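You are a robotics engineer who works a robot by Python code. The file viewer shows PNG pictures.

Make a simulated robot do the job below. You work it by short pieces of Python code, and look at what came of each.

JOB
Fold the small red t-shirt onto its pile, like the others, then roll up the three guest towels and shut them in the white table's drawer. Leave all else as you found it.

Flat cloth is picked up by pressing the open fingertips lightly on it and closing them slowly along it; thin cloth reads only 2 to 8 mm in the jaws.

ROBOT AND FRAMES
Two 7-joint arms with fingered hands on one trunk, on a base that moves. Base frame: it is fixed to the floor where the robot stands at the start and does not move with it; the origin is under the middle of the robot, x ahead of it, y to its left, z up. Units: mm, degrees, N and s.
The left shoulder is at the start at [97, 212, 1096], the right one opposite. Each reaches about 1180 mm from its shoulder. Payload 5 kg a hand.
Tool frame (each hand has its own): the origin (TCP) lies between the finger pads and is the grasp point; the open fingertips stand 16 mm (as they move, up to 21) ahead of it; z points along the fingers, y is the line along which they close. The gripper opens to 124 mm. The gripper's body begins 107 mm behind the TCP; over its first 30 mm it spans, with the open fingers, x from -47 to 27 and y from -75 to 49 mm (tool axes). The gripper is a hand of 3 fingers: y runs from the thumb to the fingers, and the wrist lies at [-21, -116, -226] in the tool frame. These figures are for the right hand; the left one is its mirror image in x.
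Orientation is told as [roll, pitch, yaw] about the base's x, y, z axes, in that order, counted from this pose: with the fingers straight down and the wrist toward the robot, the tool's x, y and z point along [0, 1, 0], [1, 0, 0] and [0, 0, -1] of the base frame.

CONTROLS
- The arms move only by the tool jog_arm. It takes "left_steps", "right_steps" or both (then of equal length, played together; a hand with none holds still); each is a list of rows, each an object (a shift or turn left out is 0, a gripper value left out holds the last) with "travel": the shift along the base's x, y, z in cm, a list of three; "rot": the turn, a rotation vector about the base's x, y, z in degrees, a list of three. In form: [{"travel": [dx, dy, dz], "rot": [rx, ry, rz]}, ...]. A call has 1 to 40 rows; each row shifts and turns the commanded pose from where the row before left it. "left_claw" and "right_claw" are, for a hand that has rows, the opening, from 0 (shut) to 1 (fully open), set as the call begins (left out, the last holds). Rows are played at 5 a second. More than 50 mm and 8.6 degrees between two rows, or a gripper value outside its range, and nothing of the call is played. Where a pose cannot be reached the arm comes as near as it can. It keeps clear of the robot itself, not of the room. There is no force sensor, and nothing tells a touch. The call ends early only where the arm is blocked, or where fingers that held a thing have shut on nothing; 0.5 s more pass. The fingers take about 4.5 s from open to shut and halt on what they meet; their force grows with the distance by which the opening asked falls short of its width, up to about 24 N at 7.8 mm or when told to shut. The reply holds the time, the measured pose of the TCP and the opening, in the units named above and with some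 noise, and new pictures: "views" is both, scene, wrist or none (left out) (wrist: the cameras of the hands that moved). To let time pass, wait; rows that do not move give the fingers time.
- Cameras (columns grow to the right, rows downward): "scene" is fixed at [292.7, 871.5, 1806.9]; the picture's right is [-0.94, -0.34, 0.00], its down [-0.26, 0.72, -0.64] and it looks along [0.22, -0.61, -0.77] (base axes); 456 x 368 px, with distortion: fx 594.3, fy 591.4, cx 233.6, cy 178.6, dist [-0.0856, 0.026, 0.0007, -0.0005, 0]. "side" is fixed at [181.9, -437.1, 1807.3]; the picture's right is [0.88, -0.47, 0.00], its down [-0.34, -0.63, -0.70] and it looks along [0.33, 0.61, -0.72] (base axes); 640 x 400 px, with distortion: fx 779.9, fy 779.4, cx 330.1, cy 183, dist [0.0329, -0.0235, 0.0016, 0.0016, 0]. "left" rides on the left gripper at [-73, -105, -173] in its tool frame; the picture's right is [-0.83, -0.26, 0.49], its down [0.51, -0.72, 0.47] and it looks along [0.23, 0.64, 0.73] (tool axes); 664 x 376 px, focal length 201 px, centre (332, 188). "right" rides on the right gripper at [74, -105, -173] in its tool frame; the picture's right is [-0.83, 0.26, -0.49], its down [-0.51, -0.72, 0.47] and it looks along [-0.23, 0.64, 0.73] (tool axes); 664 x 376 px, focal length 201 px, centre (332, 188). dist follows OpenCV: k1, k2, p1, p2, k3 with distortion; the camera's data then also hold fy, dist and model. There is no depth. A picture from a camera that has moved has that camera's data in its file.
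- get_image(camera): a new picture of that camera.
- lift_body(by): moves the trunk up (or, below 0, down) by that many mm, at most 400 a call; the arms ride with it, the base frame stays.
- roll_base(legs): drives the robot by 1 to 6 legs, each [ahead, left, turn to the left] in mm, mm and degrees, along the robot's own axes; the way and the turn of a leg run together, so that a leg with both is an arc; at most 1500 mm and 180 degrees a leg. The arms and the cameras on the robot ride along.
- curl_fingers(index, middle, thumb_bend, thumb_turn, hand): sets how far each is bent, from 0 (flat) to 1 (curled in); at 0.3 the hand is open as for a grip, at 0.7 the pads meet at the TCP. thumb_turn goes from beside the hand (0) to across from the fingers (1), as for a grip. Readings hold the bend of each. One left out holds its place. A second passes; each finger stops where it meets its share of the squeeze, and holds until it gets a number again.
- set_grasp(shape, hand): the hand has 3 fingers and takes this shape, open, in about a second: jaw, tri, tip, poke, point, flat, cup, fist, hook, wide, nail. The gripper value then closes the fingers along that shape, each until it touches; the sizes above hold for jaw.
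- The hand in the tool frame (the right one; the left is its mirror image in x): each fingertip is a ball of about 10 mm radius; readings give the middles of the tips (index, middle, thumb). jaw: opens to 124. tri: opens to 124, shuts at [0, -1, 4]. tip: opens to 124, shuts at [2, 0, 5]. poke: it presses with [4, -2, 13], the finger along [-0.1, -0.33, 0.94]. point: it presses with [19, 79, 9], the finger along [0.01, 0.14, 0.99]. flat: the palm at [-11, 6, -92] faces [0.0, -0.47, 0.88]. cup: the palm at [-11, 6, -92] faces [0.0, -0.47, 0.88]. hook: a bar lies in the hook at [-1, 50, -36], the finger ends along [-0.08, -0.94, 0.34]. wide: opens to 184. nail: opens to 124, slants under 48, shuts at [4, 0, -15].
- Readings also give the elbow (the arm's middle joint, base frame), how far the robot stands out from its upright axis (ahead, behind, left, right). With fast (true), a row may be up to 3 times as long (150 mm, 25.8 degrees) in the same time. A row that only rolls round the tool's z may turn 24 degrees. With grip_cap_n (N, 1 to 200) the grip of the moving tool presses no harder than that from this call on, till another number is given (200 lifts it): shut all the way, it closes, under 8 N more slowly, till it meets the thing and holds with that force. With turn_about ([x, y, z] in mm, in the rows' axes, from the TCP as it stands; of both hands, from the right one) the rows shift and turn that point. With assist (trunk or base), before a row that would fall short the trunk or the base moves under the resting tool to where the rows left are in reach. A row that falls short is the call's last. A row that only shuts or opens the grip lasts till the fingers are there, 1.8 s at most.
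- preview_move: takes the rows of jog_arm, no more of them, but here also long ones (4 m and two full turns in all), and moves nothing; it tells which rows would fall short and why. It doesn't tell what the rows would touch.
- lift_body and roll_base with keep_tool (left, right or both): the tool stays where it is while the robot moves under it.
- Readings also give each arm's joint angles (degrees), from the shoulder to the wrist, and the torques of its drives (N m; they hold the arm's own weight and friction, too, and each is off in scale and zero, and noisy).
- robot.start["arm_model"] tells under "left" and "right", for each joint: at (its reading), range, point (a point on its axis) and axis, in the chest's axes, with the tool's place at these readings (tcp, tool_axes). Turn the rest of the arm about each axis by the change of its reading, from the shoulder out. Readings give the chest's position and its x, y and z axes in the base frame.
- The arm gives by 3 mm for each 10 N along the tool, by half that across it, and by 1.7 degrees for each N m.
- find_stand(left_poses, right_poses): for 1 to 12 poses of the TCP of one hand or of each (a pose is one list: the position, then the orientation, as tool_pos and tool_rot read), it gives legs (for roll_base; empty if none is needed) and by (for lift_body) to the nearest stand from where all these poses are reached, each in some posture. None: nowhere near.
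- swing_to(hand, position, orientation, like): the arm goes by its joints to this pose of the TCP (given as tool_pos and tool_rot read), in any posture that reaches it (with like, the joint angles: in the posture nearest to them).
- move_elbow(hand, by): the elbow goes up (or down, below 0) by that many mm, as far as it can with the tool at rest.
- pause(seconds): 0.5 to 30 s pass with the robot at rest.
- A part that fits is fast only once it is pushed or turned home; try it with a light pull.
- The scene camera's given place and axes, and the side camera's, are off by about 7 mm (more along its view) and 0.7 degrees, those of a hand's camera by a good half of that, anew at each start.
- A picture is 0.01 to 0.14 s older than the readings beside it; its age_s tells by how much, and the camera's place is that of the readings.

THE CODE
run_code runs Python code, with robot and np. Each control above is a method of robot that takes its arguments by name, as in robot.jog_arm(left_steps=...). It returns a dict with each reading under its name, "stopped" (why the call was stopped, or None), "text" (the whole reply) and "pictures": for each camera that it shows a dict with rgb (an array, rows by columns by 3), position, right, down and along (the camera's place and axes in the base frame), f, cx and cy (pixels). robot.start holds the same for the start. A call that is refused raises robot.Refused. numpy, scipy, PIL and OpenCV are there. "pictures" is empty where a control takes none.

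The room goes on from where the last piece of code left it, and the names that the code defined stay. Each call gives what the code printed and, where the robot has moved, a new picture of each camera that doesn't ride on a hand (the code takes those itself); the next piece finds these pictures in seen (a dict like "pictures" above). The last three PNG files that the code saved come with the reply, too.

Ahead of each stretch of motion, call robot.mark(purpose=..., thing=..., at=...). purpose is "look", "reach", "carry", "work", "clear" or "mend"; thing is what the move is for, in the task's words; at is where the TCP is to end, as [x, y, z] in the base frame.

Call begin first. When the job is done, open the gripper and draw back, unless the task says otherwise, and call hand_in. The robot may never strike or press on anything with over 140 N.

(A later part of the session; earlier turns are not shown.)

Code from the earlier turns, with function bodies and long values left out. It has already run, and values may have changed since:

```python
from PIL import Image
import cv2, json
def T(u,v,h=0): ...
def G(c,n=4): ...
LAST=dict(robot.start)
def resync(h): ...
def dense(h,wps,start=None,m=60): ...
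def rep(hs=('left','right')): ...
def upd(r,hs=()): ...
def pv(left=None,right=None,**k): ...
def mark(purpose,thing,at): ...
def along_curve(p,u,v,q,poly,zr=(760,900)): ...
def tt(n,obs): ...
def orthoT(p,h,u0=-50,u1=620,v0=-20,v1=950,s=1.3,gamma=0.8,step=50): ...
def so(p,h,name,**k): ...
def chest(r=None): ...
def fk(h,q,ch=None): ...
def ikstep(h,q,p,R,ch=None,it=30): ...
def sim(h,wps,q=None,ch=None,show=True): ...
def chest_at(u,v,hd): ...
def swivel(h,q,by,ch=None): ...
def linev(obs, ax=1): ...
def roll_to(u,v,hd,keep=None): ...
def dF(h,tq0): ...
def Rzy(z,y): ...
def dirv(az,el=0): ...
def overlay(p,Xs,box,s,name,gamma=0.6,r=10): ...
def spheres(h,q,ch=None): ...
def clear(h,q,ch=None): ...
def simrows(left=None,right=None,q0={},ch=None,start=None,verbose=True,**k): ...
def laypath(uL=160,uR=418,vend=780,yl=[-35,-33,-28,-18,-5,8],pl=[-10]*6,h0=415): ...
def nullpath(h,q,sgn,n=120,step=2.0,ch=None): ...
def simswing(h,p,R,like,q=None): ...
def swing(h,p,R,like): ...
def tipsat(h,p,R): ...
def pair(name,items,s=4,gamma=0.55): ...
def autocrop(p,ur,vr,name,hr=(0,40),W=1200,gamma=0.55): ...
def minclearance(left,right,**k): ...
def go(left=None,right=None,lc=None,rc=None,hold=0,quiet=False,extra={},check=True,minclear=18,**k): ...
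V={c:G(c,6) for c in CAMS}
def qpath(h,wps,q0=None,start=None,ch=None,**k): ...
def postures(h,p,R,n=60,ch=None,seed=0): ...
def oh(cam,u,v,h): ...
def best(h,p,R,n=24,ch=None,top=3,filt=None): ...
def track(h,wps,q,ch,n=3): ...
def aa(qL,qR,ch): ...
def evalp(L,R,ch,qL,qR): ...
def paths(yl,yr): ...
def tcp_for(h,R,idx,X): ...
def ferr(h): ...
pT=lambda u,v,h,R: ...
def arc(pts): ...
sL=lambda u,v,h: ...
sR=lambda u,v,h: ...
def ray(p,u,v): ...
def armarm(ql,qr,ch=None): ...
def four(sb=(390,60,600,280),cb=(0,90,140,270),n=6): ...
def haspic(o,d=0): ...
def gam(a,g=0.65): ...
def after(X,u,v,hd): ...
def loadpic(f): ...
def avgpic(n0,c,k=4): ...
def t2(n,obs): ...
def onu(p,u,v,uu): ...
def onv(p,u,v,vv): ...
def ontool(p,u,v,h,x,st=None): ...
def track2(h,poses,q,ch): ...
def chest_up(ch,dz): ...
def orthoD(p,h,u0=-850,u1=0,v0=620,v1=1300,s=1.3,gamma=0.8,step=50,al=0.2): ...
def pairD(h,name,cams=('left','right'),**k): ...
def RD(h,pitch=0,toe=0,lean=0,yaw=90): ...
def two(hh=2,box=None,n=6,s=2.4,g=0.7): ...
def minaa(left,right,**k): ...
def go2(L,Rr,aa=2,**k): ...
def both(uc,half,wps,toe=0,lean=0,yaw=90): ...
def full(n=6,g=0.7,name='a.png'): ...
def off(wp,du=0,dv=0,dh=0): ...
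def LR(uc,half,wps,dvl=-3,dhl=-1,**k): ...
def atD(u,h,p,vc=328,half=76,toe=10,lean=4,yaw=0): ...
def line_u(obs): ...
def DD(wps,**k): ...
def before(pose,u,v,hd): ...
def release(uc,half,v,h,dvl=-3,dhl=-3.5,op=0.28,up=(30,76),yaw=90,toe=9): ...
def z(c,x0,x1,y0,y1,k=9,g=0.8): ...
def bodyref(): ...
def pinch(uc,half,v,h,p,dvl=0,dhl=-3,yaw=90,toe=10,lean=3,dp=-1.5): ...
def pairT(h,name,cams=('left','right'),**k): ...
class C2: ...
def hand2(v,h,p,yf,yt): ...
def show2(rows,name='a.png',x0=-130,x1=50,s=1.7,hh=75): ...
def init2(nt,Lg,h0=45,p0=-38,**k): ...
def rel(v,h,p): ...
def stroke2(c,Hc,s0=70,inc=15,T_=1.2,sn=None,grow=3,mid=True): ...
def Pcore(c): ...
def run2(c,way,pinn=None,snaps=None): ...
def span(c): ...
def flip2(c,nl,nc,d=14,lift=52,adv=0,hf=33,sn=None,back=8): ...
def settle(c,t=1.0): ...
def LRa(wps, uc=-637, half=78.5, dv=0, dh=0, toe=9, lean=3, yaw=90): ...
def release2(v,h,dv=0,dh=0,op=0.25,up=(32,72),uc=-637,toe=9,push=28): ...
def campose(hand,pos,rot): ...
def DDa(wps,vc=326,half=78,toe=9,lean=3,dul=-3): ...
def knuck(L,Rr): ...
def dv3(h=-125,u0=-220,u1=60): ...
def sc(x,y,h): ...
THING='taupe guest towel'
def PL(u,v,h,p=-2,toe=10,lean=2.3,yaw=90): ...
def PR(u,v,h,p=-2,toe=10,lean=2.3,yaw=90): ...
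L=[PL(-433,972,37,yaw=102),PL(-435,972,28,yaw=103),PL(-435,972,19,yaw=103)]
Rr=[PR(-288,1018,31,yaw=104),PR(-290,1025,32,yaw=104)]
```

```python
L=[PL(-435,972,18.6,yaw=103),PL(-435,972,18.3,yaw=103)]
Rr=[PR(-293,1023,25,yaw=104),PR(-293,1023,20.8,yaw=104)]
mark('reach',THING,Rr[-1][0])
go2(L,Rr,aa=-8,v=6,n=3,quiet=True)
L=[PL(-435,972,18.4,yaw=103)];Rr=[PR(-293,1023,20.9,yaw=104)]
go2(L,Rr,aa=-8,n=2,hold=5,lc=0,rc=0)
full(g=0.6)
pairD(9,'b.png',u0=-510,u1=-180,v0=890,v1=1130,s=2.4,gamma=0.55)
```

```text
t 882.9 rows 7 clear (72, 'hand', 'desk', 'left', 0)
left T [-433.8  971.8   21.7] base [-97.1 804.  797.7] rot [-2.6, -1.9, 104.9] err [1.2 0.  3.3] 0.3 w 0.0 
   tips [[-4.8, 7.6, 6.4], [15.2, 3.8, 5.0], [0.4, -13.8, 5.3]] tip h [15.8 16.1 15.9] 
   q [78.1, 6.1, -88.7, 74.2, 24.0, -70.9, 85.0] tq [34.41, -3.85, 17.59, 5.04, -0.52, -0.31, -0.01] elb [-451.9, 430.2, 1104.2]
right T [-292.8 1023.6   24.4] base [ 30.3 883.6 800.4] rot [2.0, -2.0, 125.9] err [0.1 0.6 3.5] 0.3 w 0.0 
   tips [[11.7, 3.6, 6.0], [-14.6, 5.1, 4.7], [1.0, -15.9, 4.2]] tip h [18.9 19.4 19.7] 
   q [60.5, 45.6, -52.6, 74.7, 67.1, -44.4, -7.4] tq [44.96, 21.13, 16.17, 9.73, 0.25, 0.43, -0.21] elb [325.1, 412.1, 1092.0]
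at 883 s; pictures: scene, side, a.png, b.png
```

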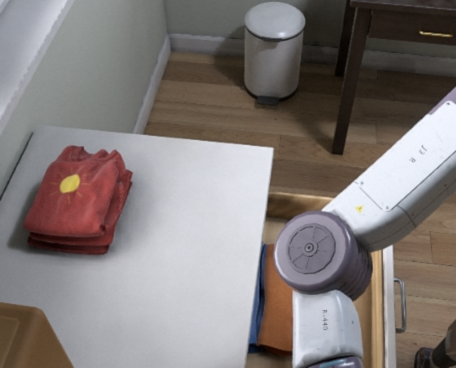

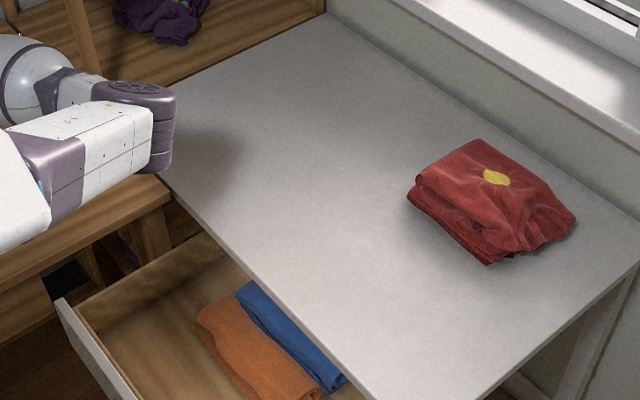

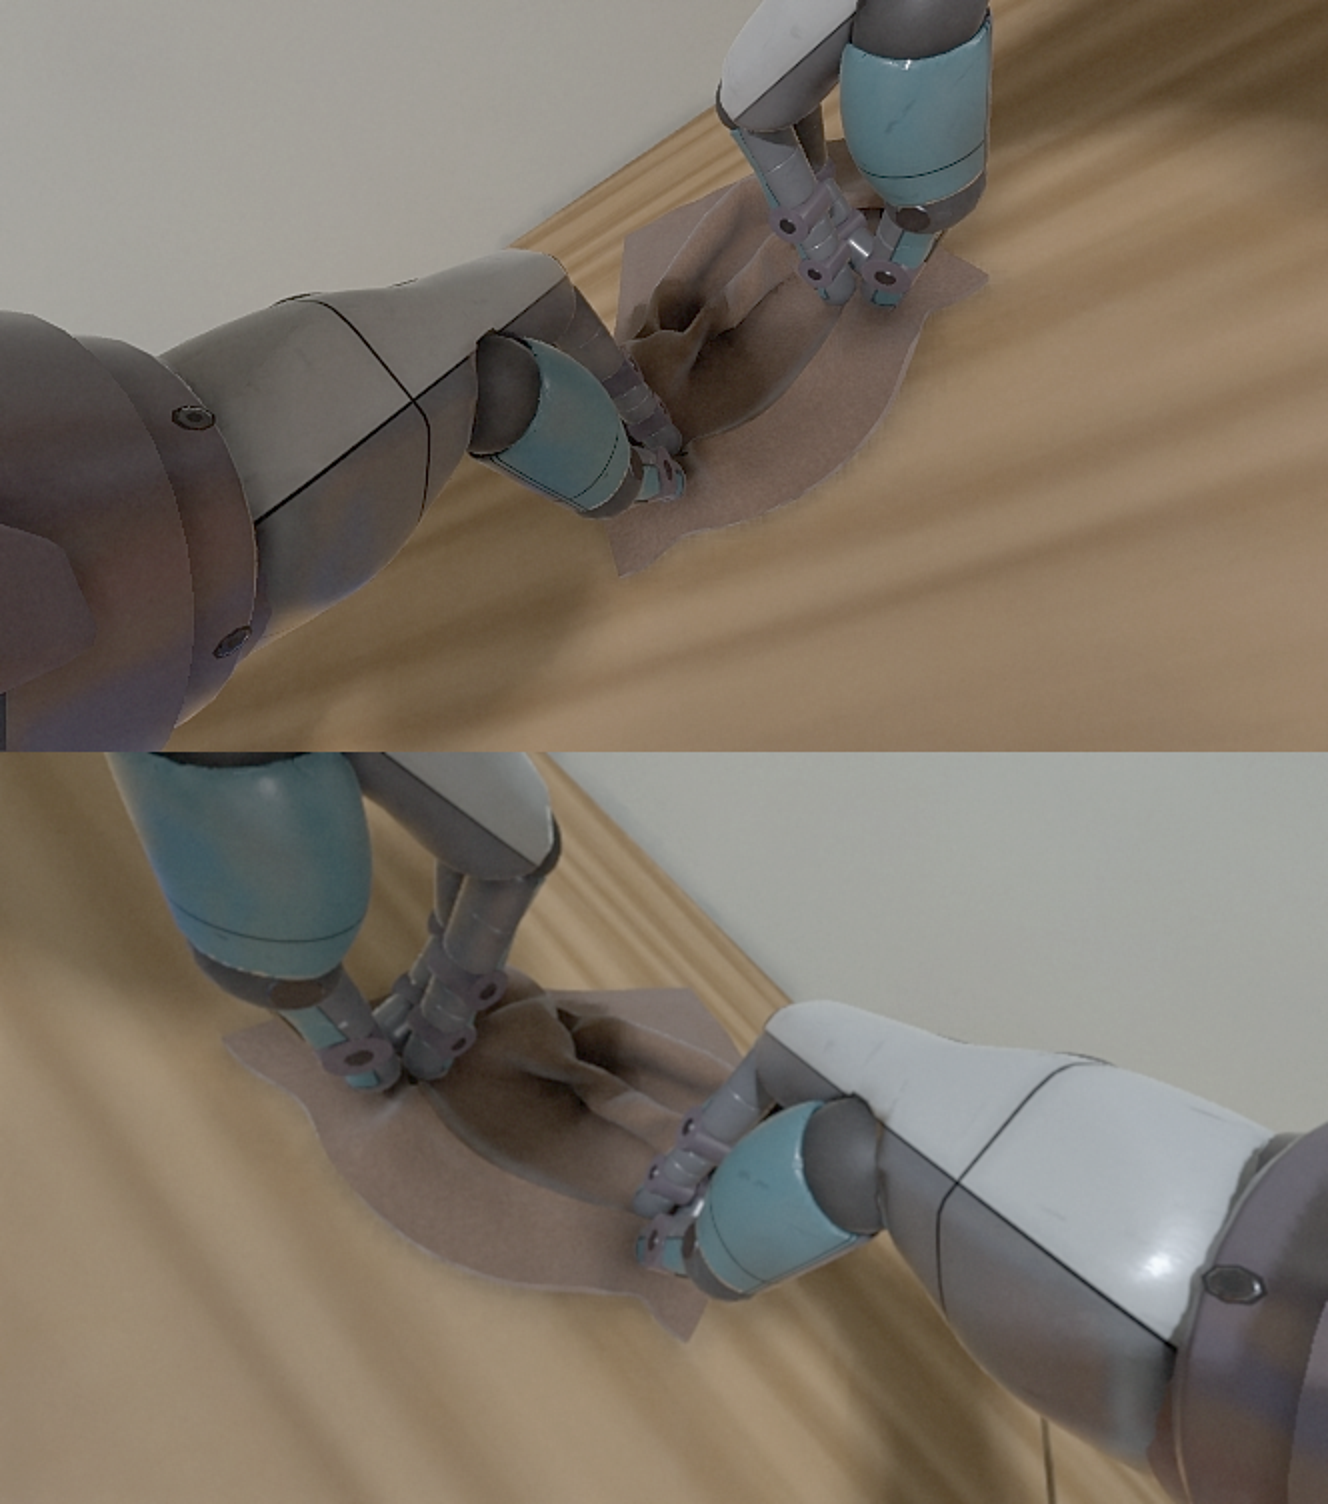

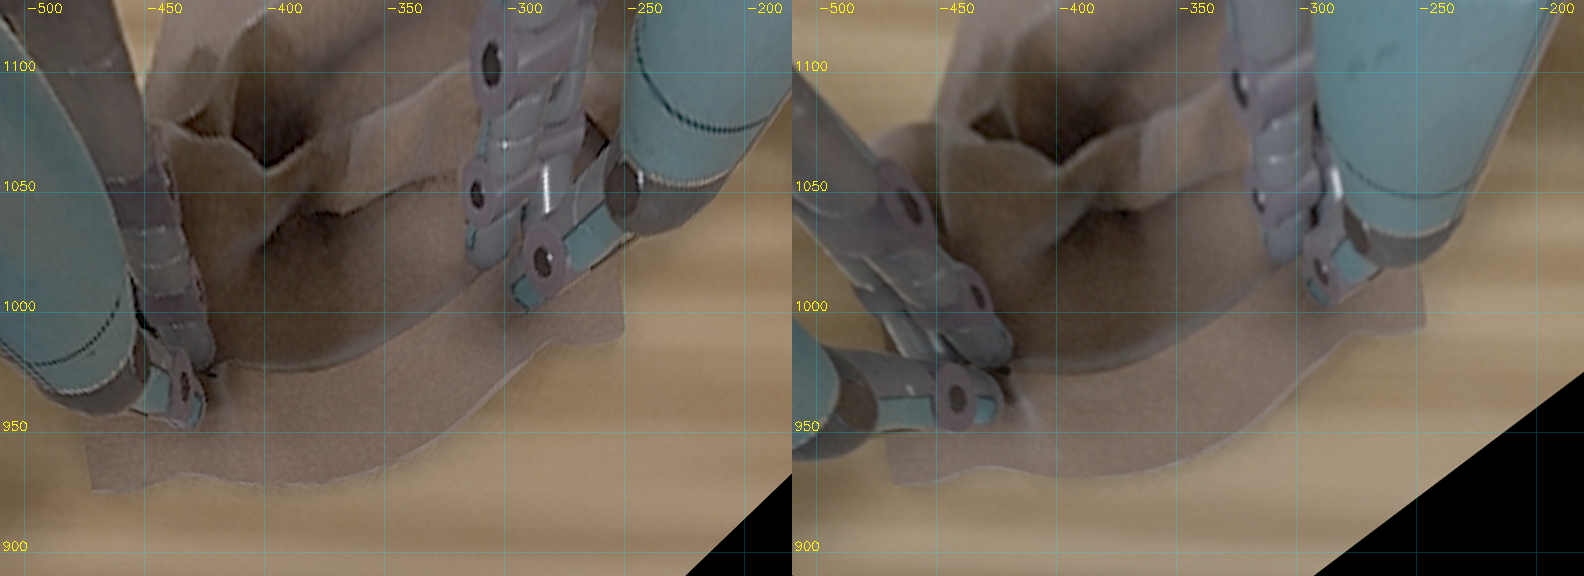

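```python
L=[PL(-435,972,34,yaw=103),PL(-440,972,62,yaw=101),PL(-456,970,110,yaw=97)]
Rr=[PR(-292,1022,37,yaw=104),PR(-290,1012,65,yaw=101),PR(-299,990,112.7,yaw=97)]
mark('carry',THING,T(-557,790,405))
go2(L,Rr,aa=-8,v=13)
full(g=0.6)
for c in ['left','right']: V[c]=G(c,12)
a=np.hstack([cv2.resize(gam(V['left']['rgb'][90:330,290:540],0.55),None,fx=3.5,fy=3.5,interpolation=cv2.INTER_CUBIC),cv2.resize(gam(V['right']['rgb'][90:330,124:374],0.55),None,fx=3.5,fy=3.5,interpolation=cv2.INTER_CUBIC)])
Image.fromarray(a).save('b.png')
```

```text
t 885.4 rows 10 clear (77, 'hand', 'desk', 'left', 0)
left T [-455.4  970.1  111.2] base [-117.9  797.9  887.2] rot [-2.6, -1.8, 98.9] err [0.5 0.2 1.2] 0.4 w 0.0 
   tips [[-6.6, 6.0, 5.7], [15.2, 3.8, 5.0], [-0.3, -14.1, 4.7]] tip h [106.  105.6 106.1] 
   q [83.2, 11.9, -86.2, 84.6, 30.2, -73.5, 78.4] tq [37.8, -5.03, 23.07, 5.51, -0.74, 0.38, 0.15] elb [-502.9, 436.1, 1147.1]
right T [-299.   990.4  112.9] base [ 31.  849.9 888.9] rot [2.2, -2.0, 118.7] err [-0.1  0.4  0.2] 0.2 w 0.0 
   tips [[11.7, 3.6, 6.0], [-14.6, 5.1, 4.7], [1.0, -15.9, 4.2]] tip h [107.5 107.8 108.2] 
   q [60.0, 52.2, -49.8, 90.3, 57.8, -51.8, 12.8] tq [49.44, 23.05, 22.72, 10.29, 0.03, 1.17, -0.19] elb [367.8, 391.0, 1121.0]
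at 886 s; pictures: scene, side, a.png, b.png
```

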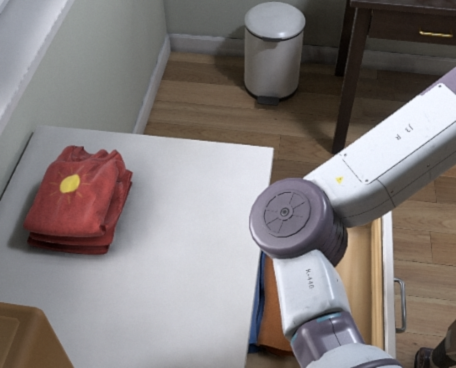

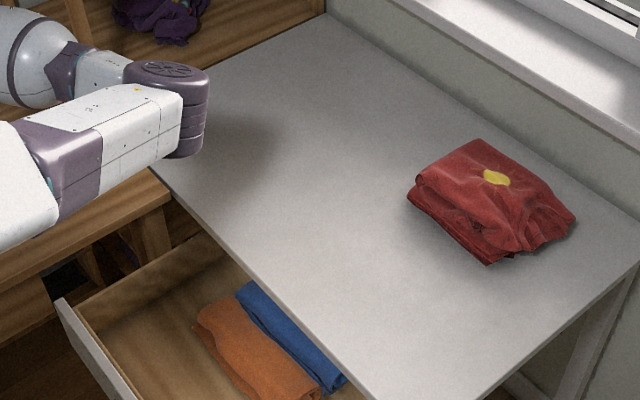

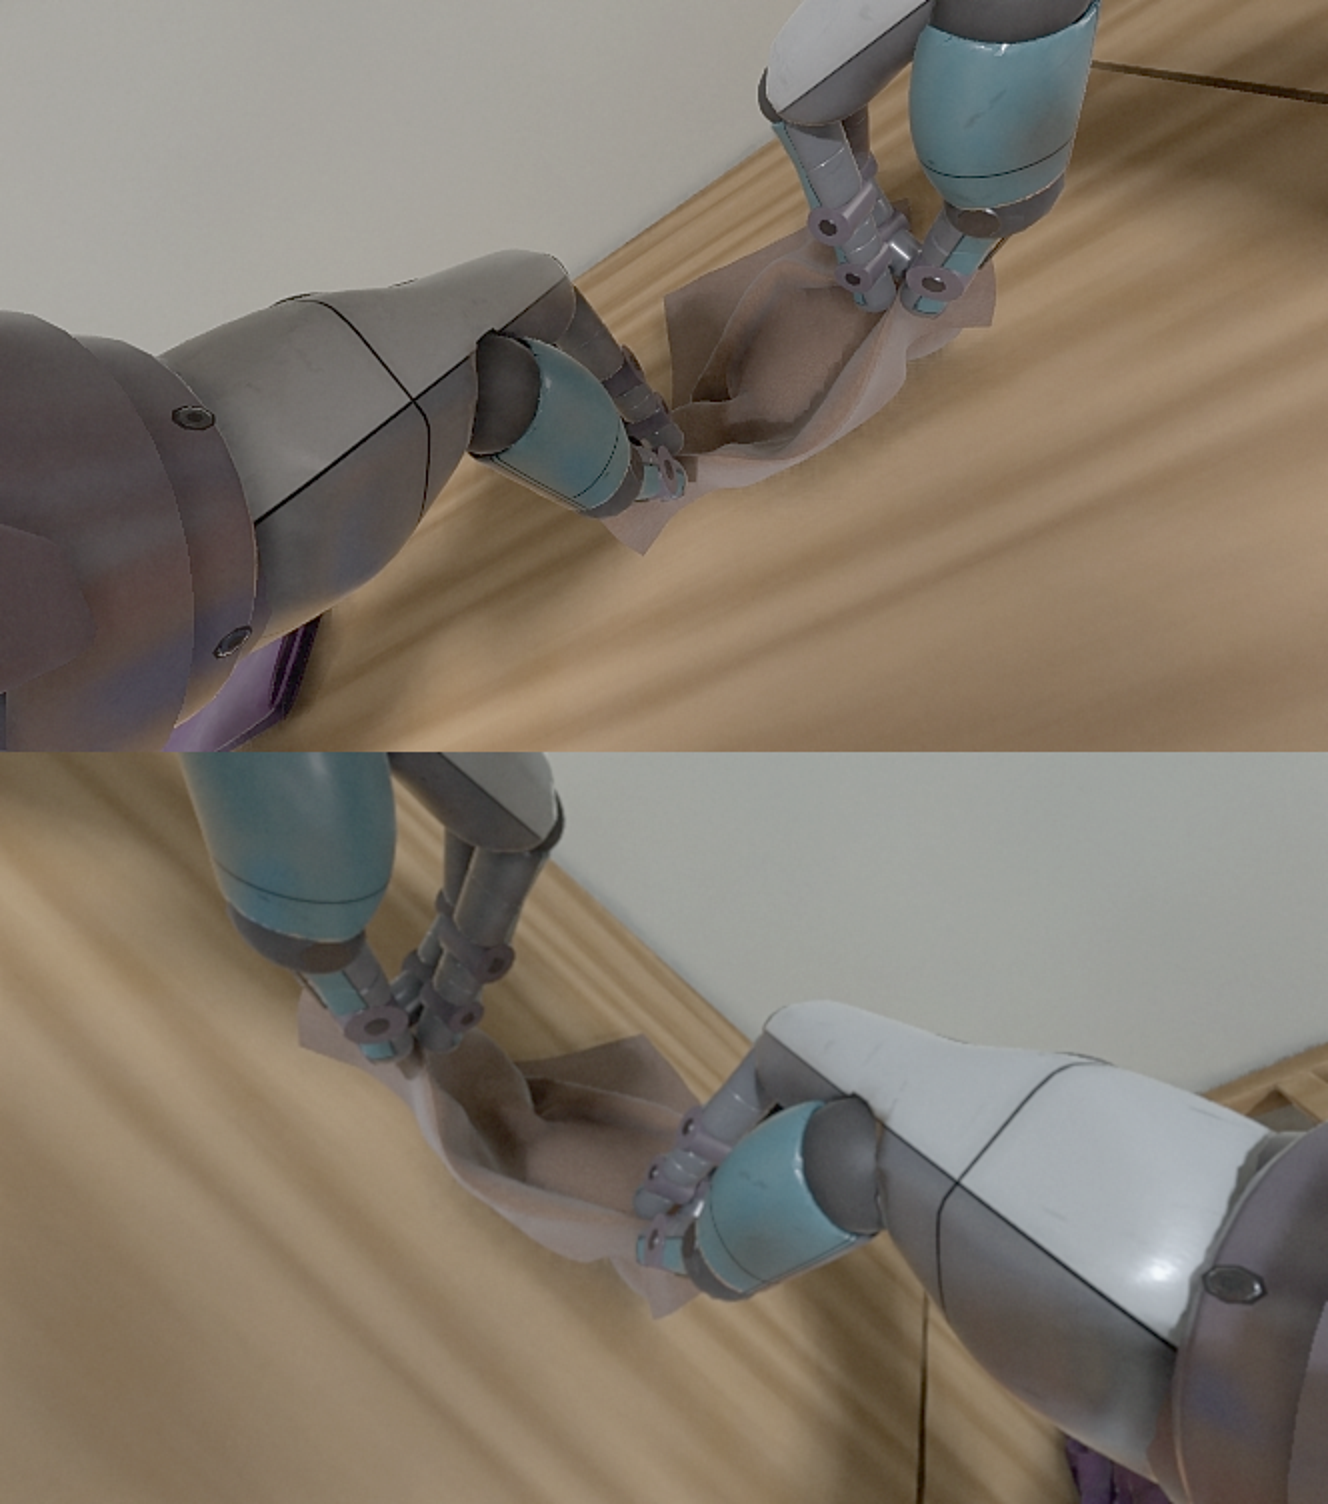

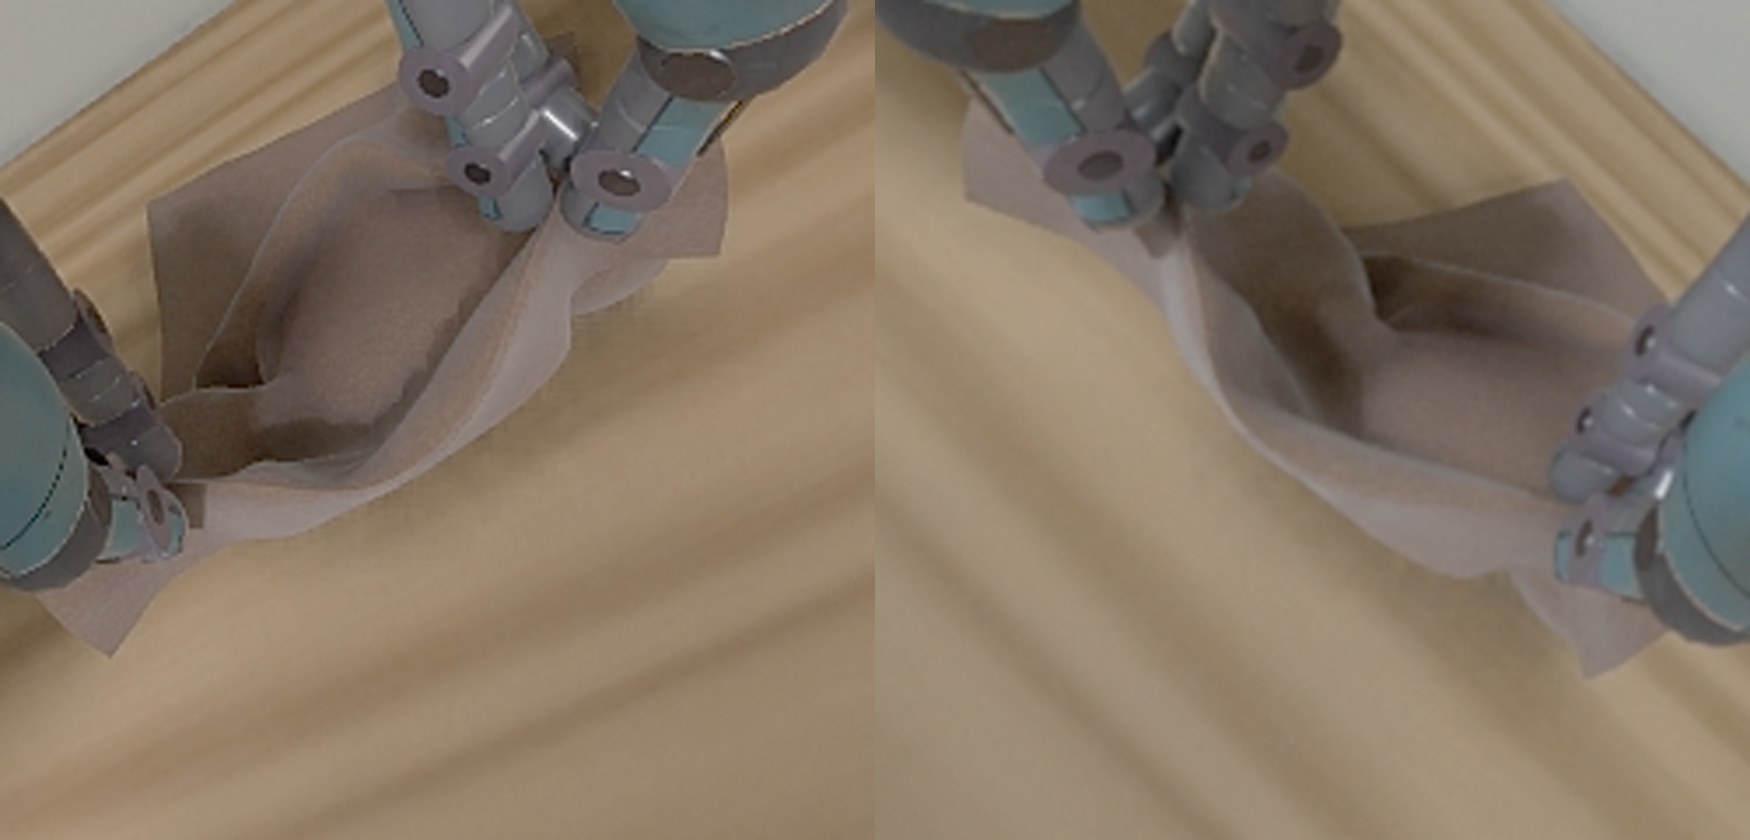

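```python
L,Rr=both(-637,85,[(945,200,-2,{'uc':-415,'half':83}),(870,320,-2,{'uc':-505}),(808,390,-3,{'uc':-600}),(795,400,-3)],toe=9,lean=2.5)
L=off(L,dh=-2.7)
simrows(L,Rr,v=28)
mark('carry',THING,Rr[-1][0])
go2(L,Rr,aa=-8,v=28)
full(g=0.6)
```

```text
left 18 rows err 0.2 clear (174, 'hand', 'desk', 0) q [ 97.  51. -70. 134.  56. -88.  71.] elb [-1196.   589.   514.] wr [-773.  674.  615.]
right 18 rows err 0.2 clear (168, 'fore', 'post', 0) q [  78.   41.  -49.  133.   50. -101.   60.] elb [-125.  584.  401.] wr [-501.  674.  618.]
  arm-arm (12, 'cam', 'cam', 0)
t 889.6 rows 18 clear (168, 'fore', 'post', 'right', 0)
left T [-721.4  795.2  398.3] base [-342.3  572.2 1174.3] rot [-2.7, -2.8, 92.8] err [0.6 0.4 1. ] 0.3 w 0.0 
   tips [[-6.6, 6.0, 5.7], [15.2, 3.8, 5.0], [-0.3, -14.1, 4.7]] tip h [393.2 392.8 392.9] 
   q [96.6, 50.9, -70.1, 133.5, 56.7, -88.2, 71.2] tq [27.75, 0.82, 21.3, -3.13, -0.73, 0.59, 0.12] elb [-763.8, 273.1, 1289.9]
right T [-552.9  794.7  399.8] base [-177.3  606.2 1175.8] rot [2.6, -2.8, 110.6] err [-0.8 -0.5 -0.2] 0.3 w 0.0 
   tips [[11.2, 4.2, 5.2], [-14.6, 5.1, 4.7], [1.0, -15.9, 4.2]] tip h [395.3 394.7 394.9] 
   q [78.6, 41.3, -49.2, 132.4, 50.4, -100.7, 60.4] tq [46.61, 9.36, 20.17, 2.58, -0.98, 0.94, -0.26] elb [284.1, 488.0, 1178.0]
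at 891 s; pictures: scene, side, a.png
```

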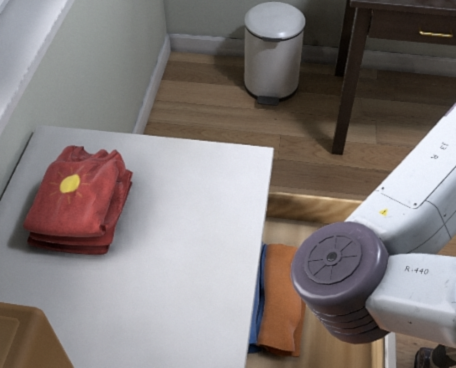

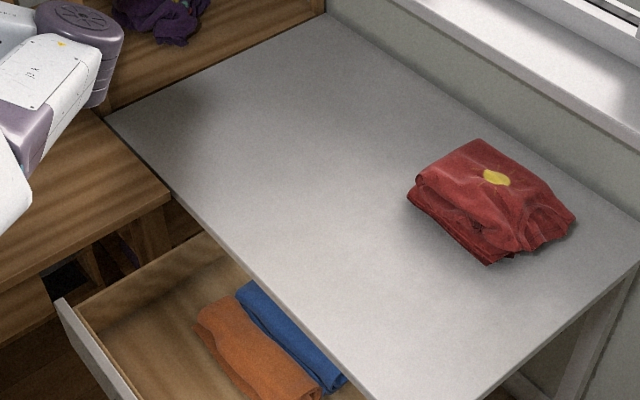

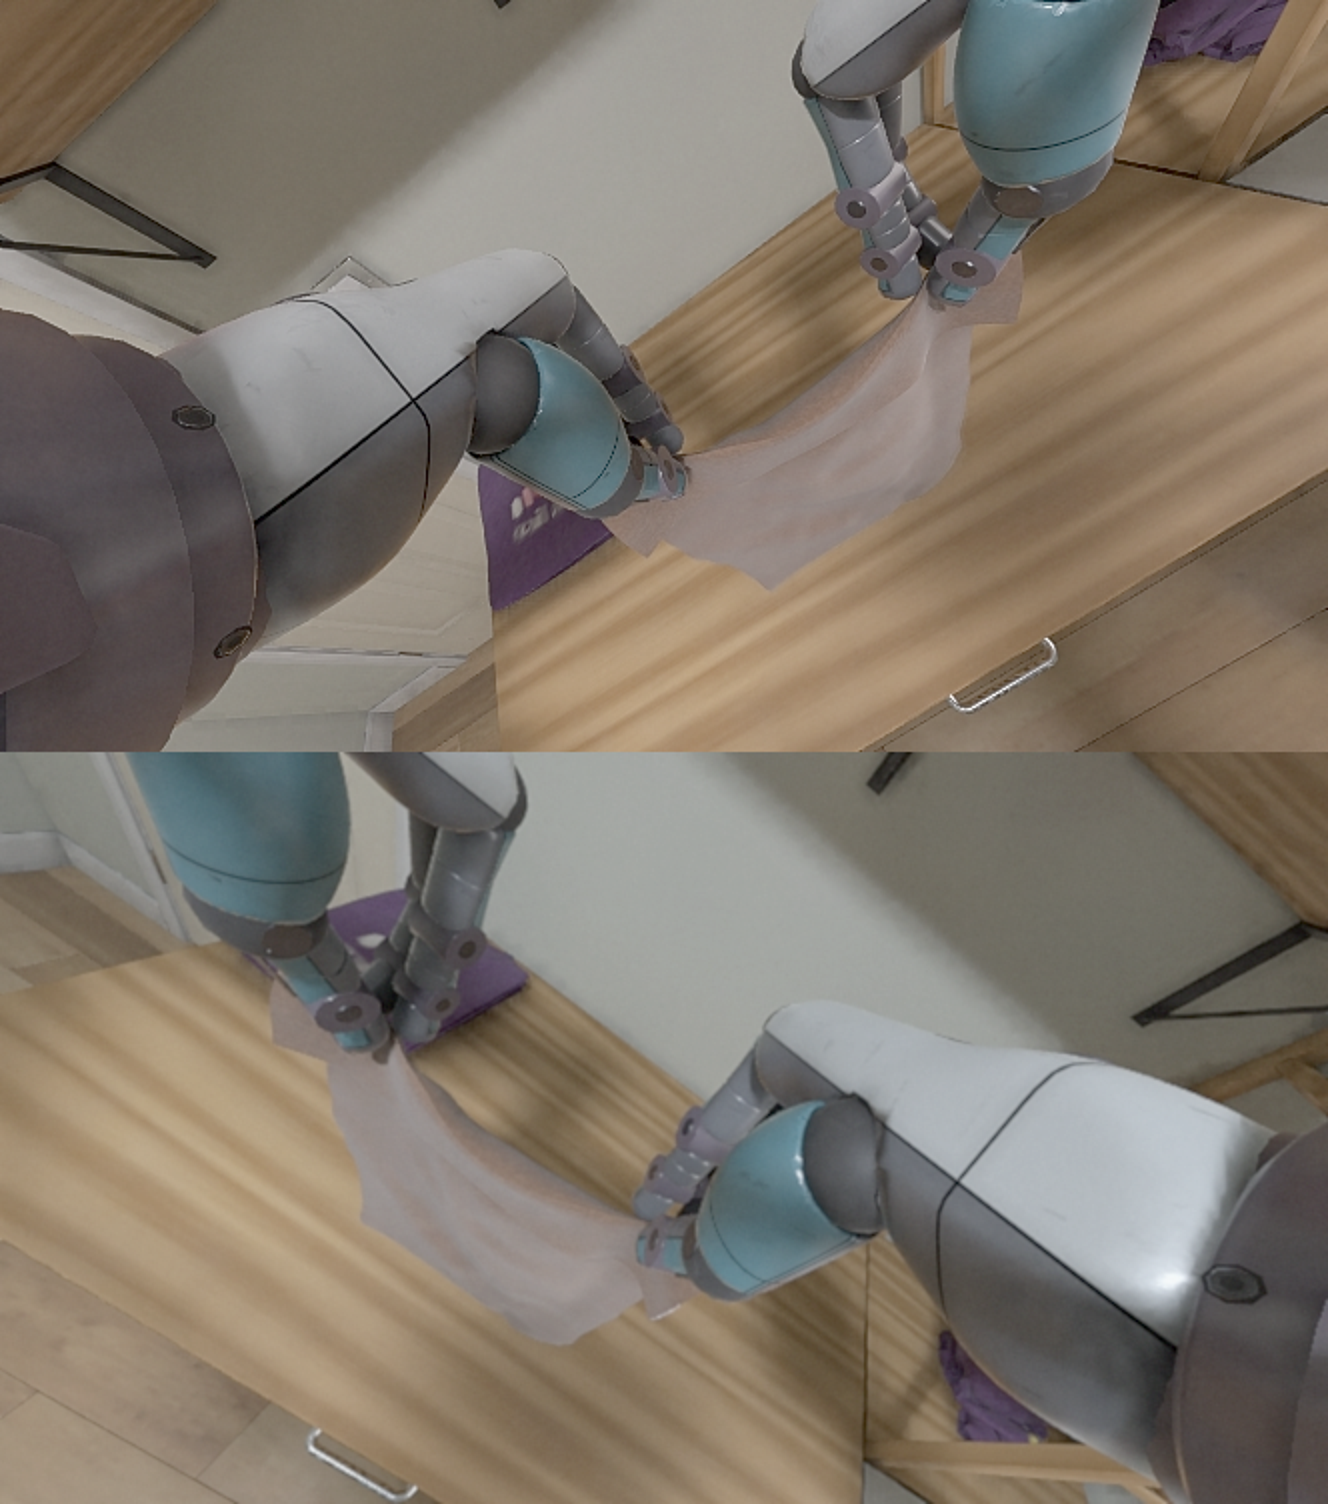

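```python
L,Rr=LRa([(812,372,-3),(950,224,-6),(1075,96,-14)],half=86.5,toe=8,lean=2.5)
mark('work',THING,Rr[-1][0])
go2(L,Rr,aa=-8,v=26)
full(g=0.6)
pairD(8,'b.png',u0=-810,u1=-460,v0=740,v1=1200,s=2.2,gamma=0.6)
```

```text
t 895.2 rows 18 clear (151, 'hand', 'desk', 'left', 17)
left T [-723.6 1075.3   94.1] base [-401.9  845.9  870.1] rot [-2.6, -14.0, 93.9] err [-0.1  0.3  0.8] 0.1 w 0.0 
   tips [[-6.6, 6.0, 5.7], [15.2, 3.8, 5.0], [-0.3, -14.1, 4.7]] tip h [90.3 89.5 86.1] 
   q [77.8, 36.3, -80.4, 87.2, 23.2, -47.6, 65.3] tq [36.17, 2.44, 24.8, 5.59, -0.64, 0.94, 0.17] elb [-676.0, 323.9, 1142.1]
right T [-551.8 1075.4   95.1] base [-233.8  881.2  871.1] rot [2.2, -13.9, 110.1] err [-1.3  0.1 -0.9] 0.4 w 0.0 
   tips [[9.9, 4.8, 5.7], [-14.6, 5.1, 4.7], [1.0, -15.9, 4.2]] tip h [91.1 91.2 87.2] 
   q [65.7, 30.0, -60.5, 85.6, 21.6, -51.8, 47.8] tq [58.26, 8.4, 21.71, 13.2, -0.83, 1.15, -0.13] elb [202.9, 465.0, 1064.0]
at 896 s; pictures: scene, side, a.png, b.png
```

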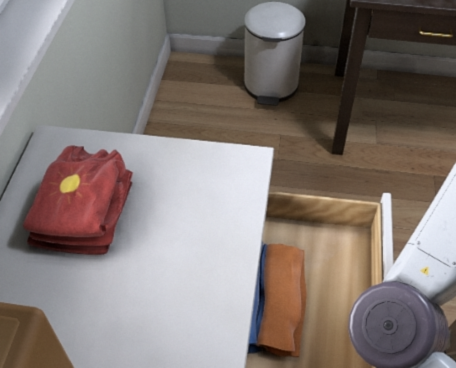

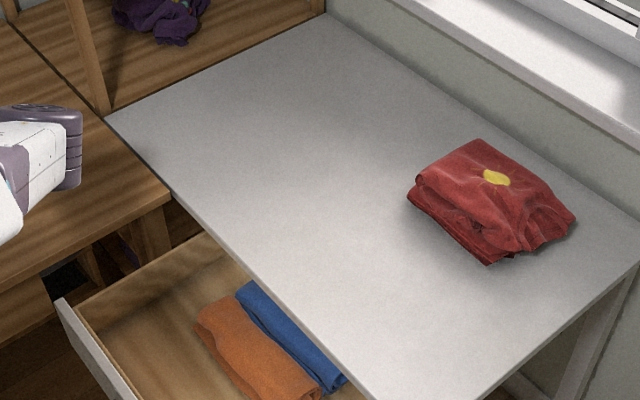

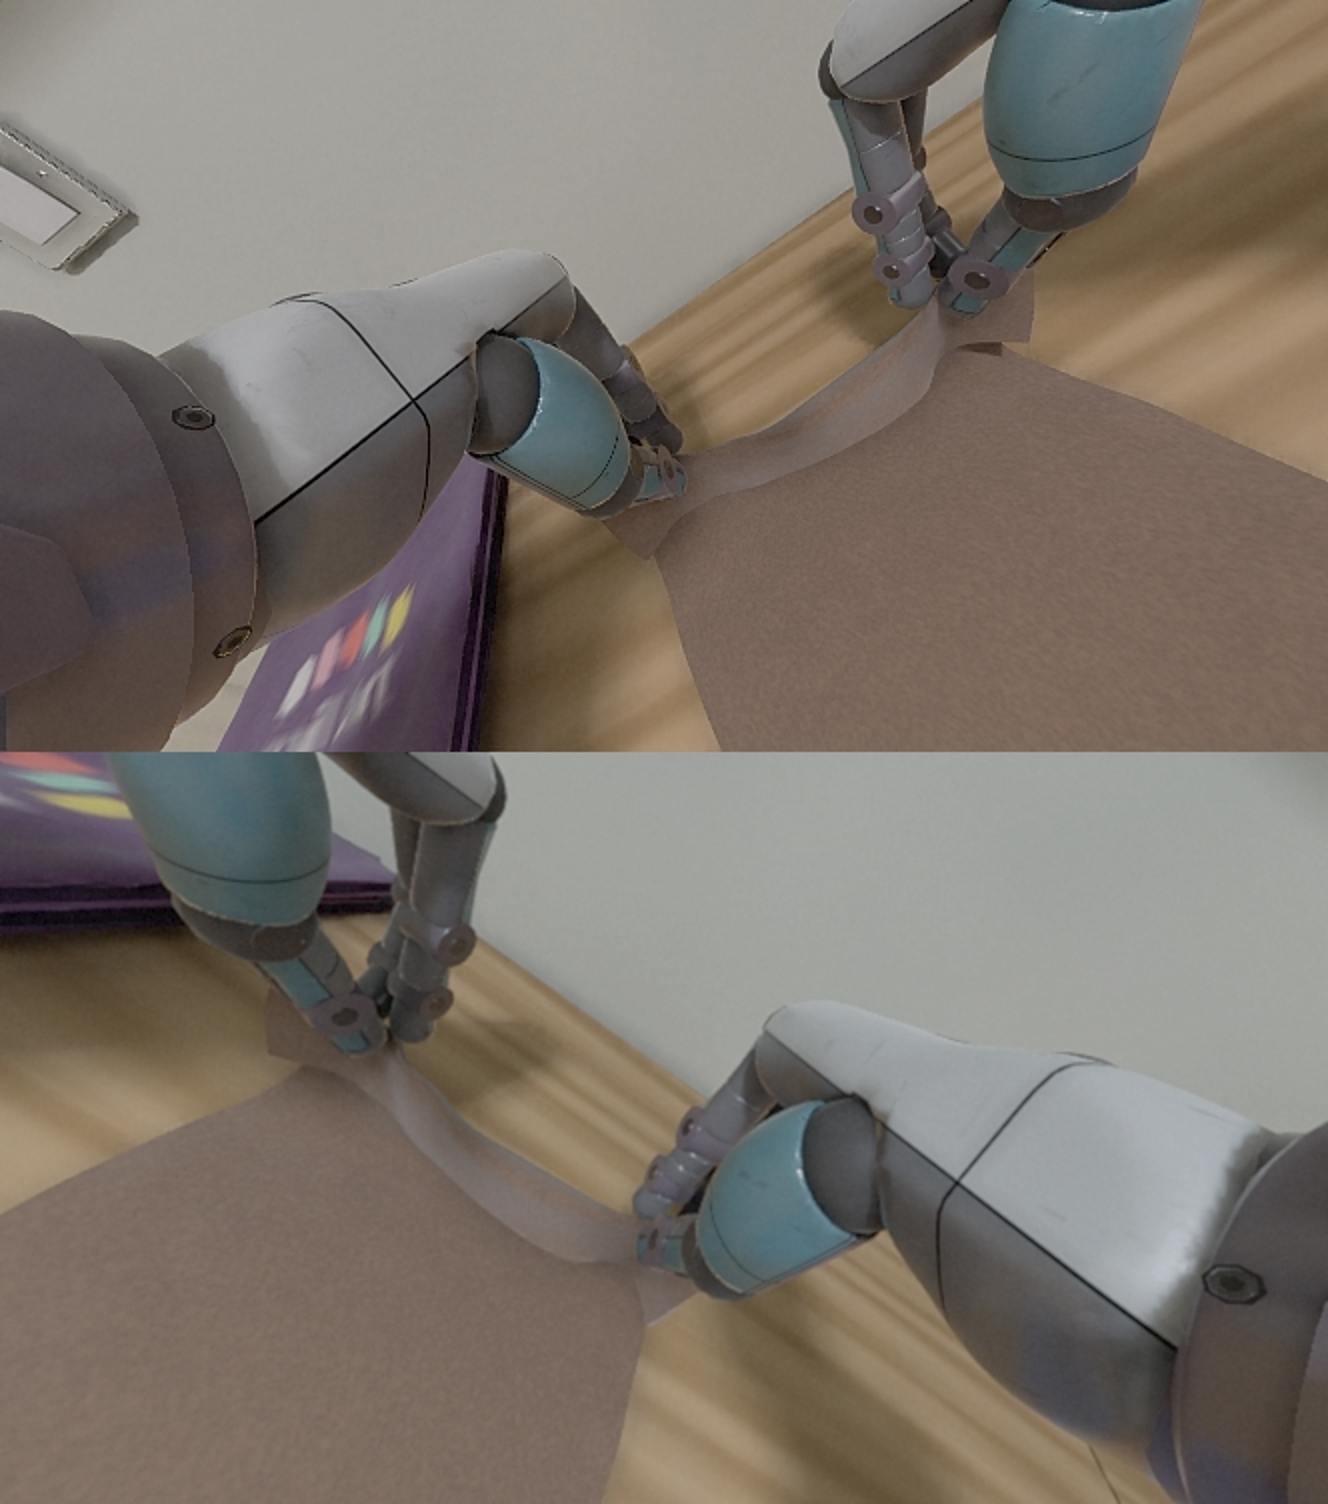

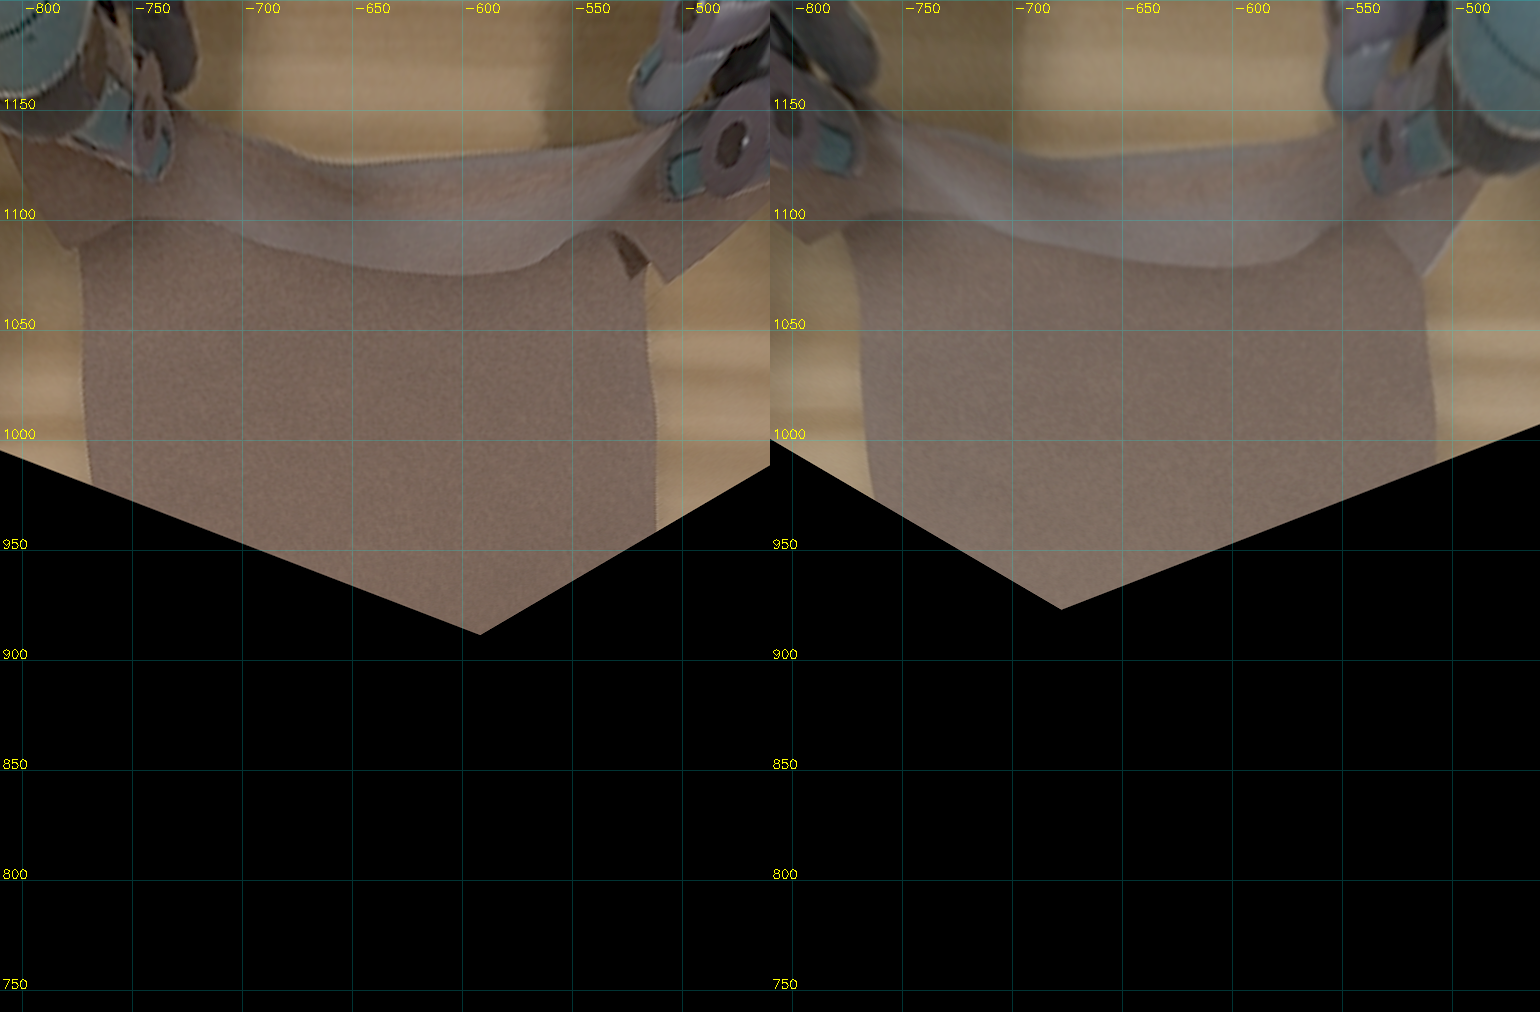

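```python
L,Rr=LRa([(1094,70,-26),(1108,50,-38)],half=85.5,toe=7,lean=2.5)
print(minclearance(L,Rr,v=14))
mark('work',THING,Rr[-1][0])
go2(L,Rr,aa=-10,v=14)
def zz(g=0.55,n=10,name='a.png'):
    for c in ['left','right']: V[c]=G(c,n)
    a=np.vstack([cv2.resize(gam(V['left']['rgb'][100:340,260:600],g),None,fx=4,fy=4,interpolation=cv2.INTER_CUBIC),cv2.resize(gam(V['right']['rgb'][100:340,64:404],g),None,fx=4,fy=4,interpolation=cv2.INTER_CUBIC)])
    Image.fromarray(a).save(name)
zz()
pairD(8,'b.png',u0=-810,u1=-460,v0=950,v1=1200,s=2.2,gamma=0.55)
```

```text
(81, 'wrist', 'desk', 'left', 5)
t 897.5 rows 6 clear (81, 'wrist', 'desk', 'left', 5)
left T [-721.6 1108.1   47.9] base [-406.7  878.4  823.9] rot [-2.6, -37.9, 94.8] err [0.9 0.3 0.6] 0.2 w 0.0 
   tips [[-6.9, 8.2, 5.9], [15.2, 3.8, 5.0], [-0.1, -12.5, 5.4]] tip h [48.5 45.7 36. ] 
   q [60.7, 31.8, -68.5, 80.2, -26.7, -36.0, 90.9] tq [33.29, 3.25, 20.68, 11.04, -0.68, -0.06, 0.18] elb [-636.0, 277.3, 1038.0]
right T [-552.1 1108.4   49.5] base [-240.9  913.4  825.5] rot [2.6, -38.0, 108.9] err [-0.7  0.2 -0.5] 0.1 w 0.0 
   tips [[9.9, 4.8, 5.7], [-14.9, 3.1, 4.6], [1.3, -13.7, 4.5]] tip h [48.3 47.3 37.6] 
   q [50.3, 23.6, -48.7, 78.8, -22.3, -29.0, 68.0] tq [51.13, 7.57, 15.86, 17.78, -0.81, 0.65, -0.2] elb [171.0, 391.2, 972.9]
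at 897 s; pictures: scene, side, a.png, b.png
```

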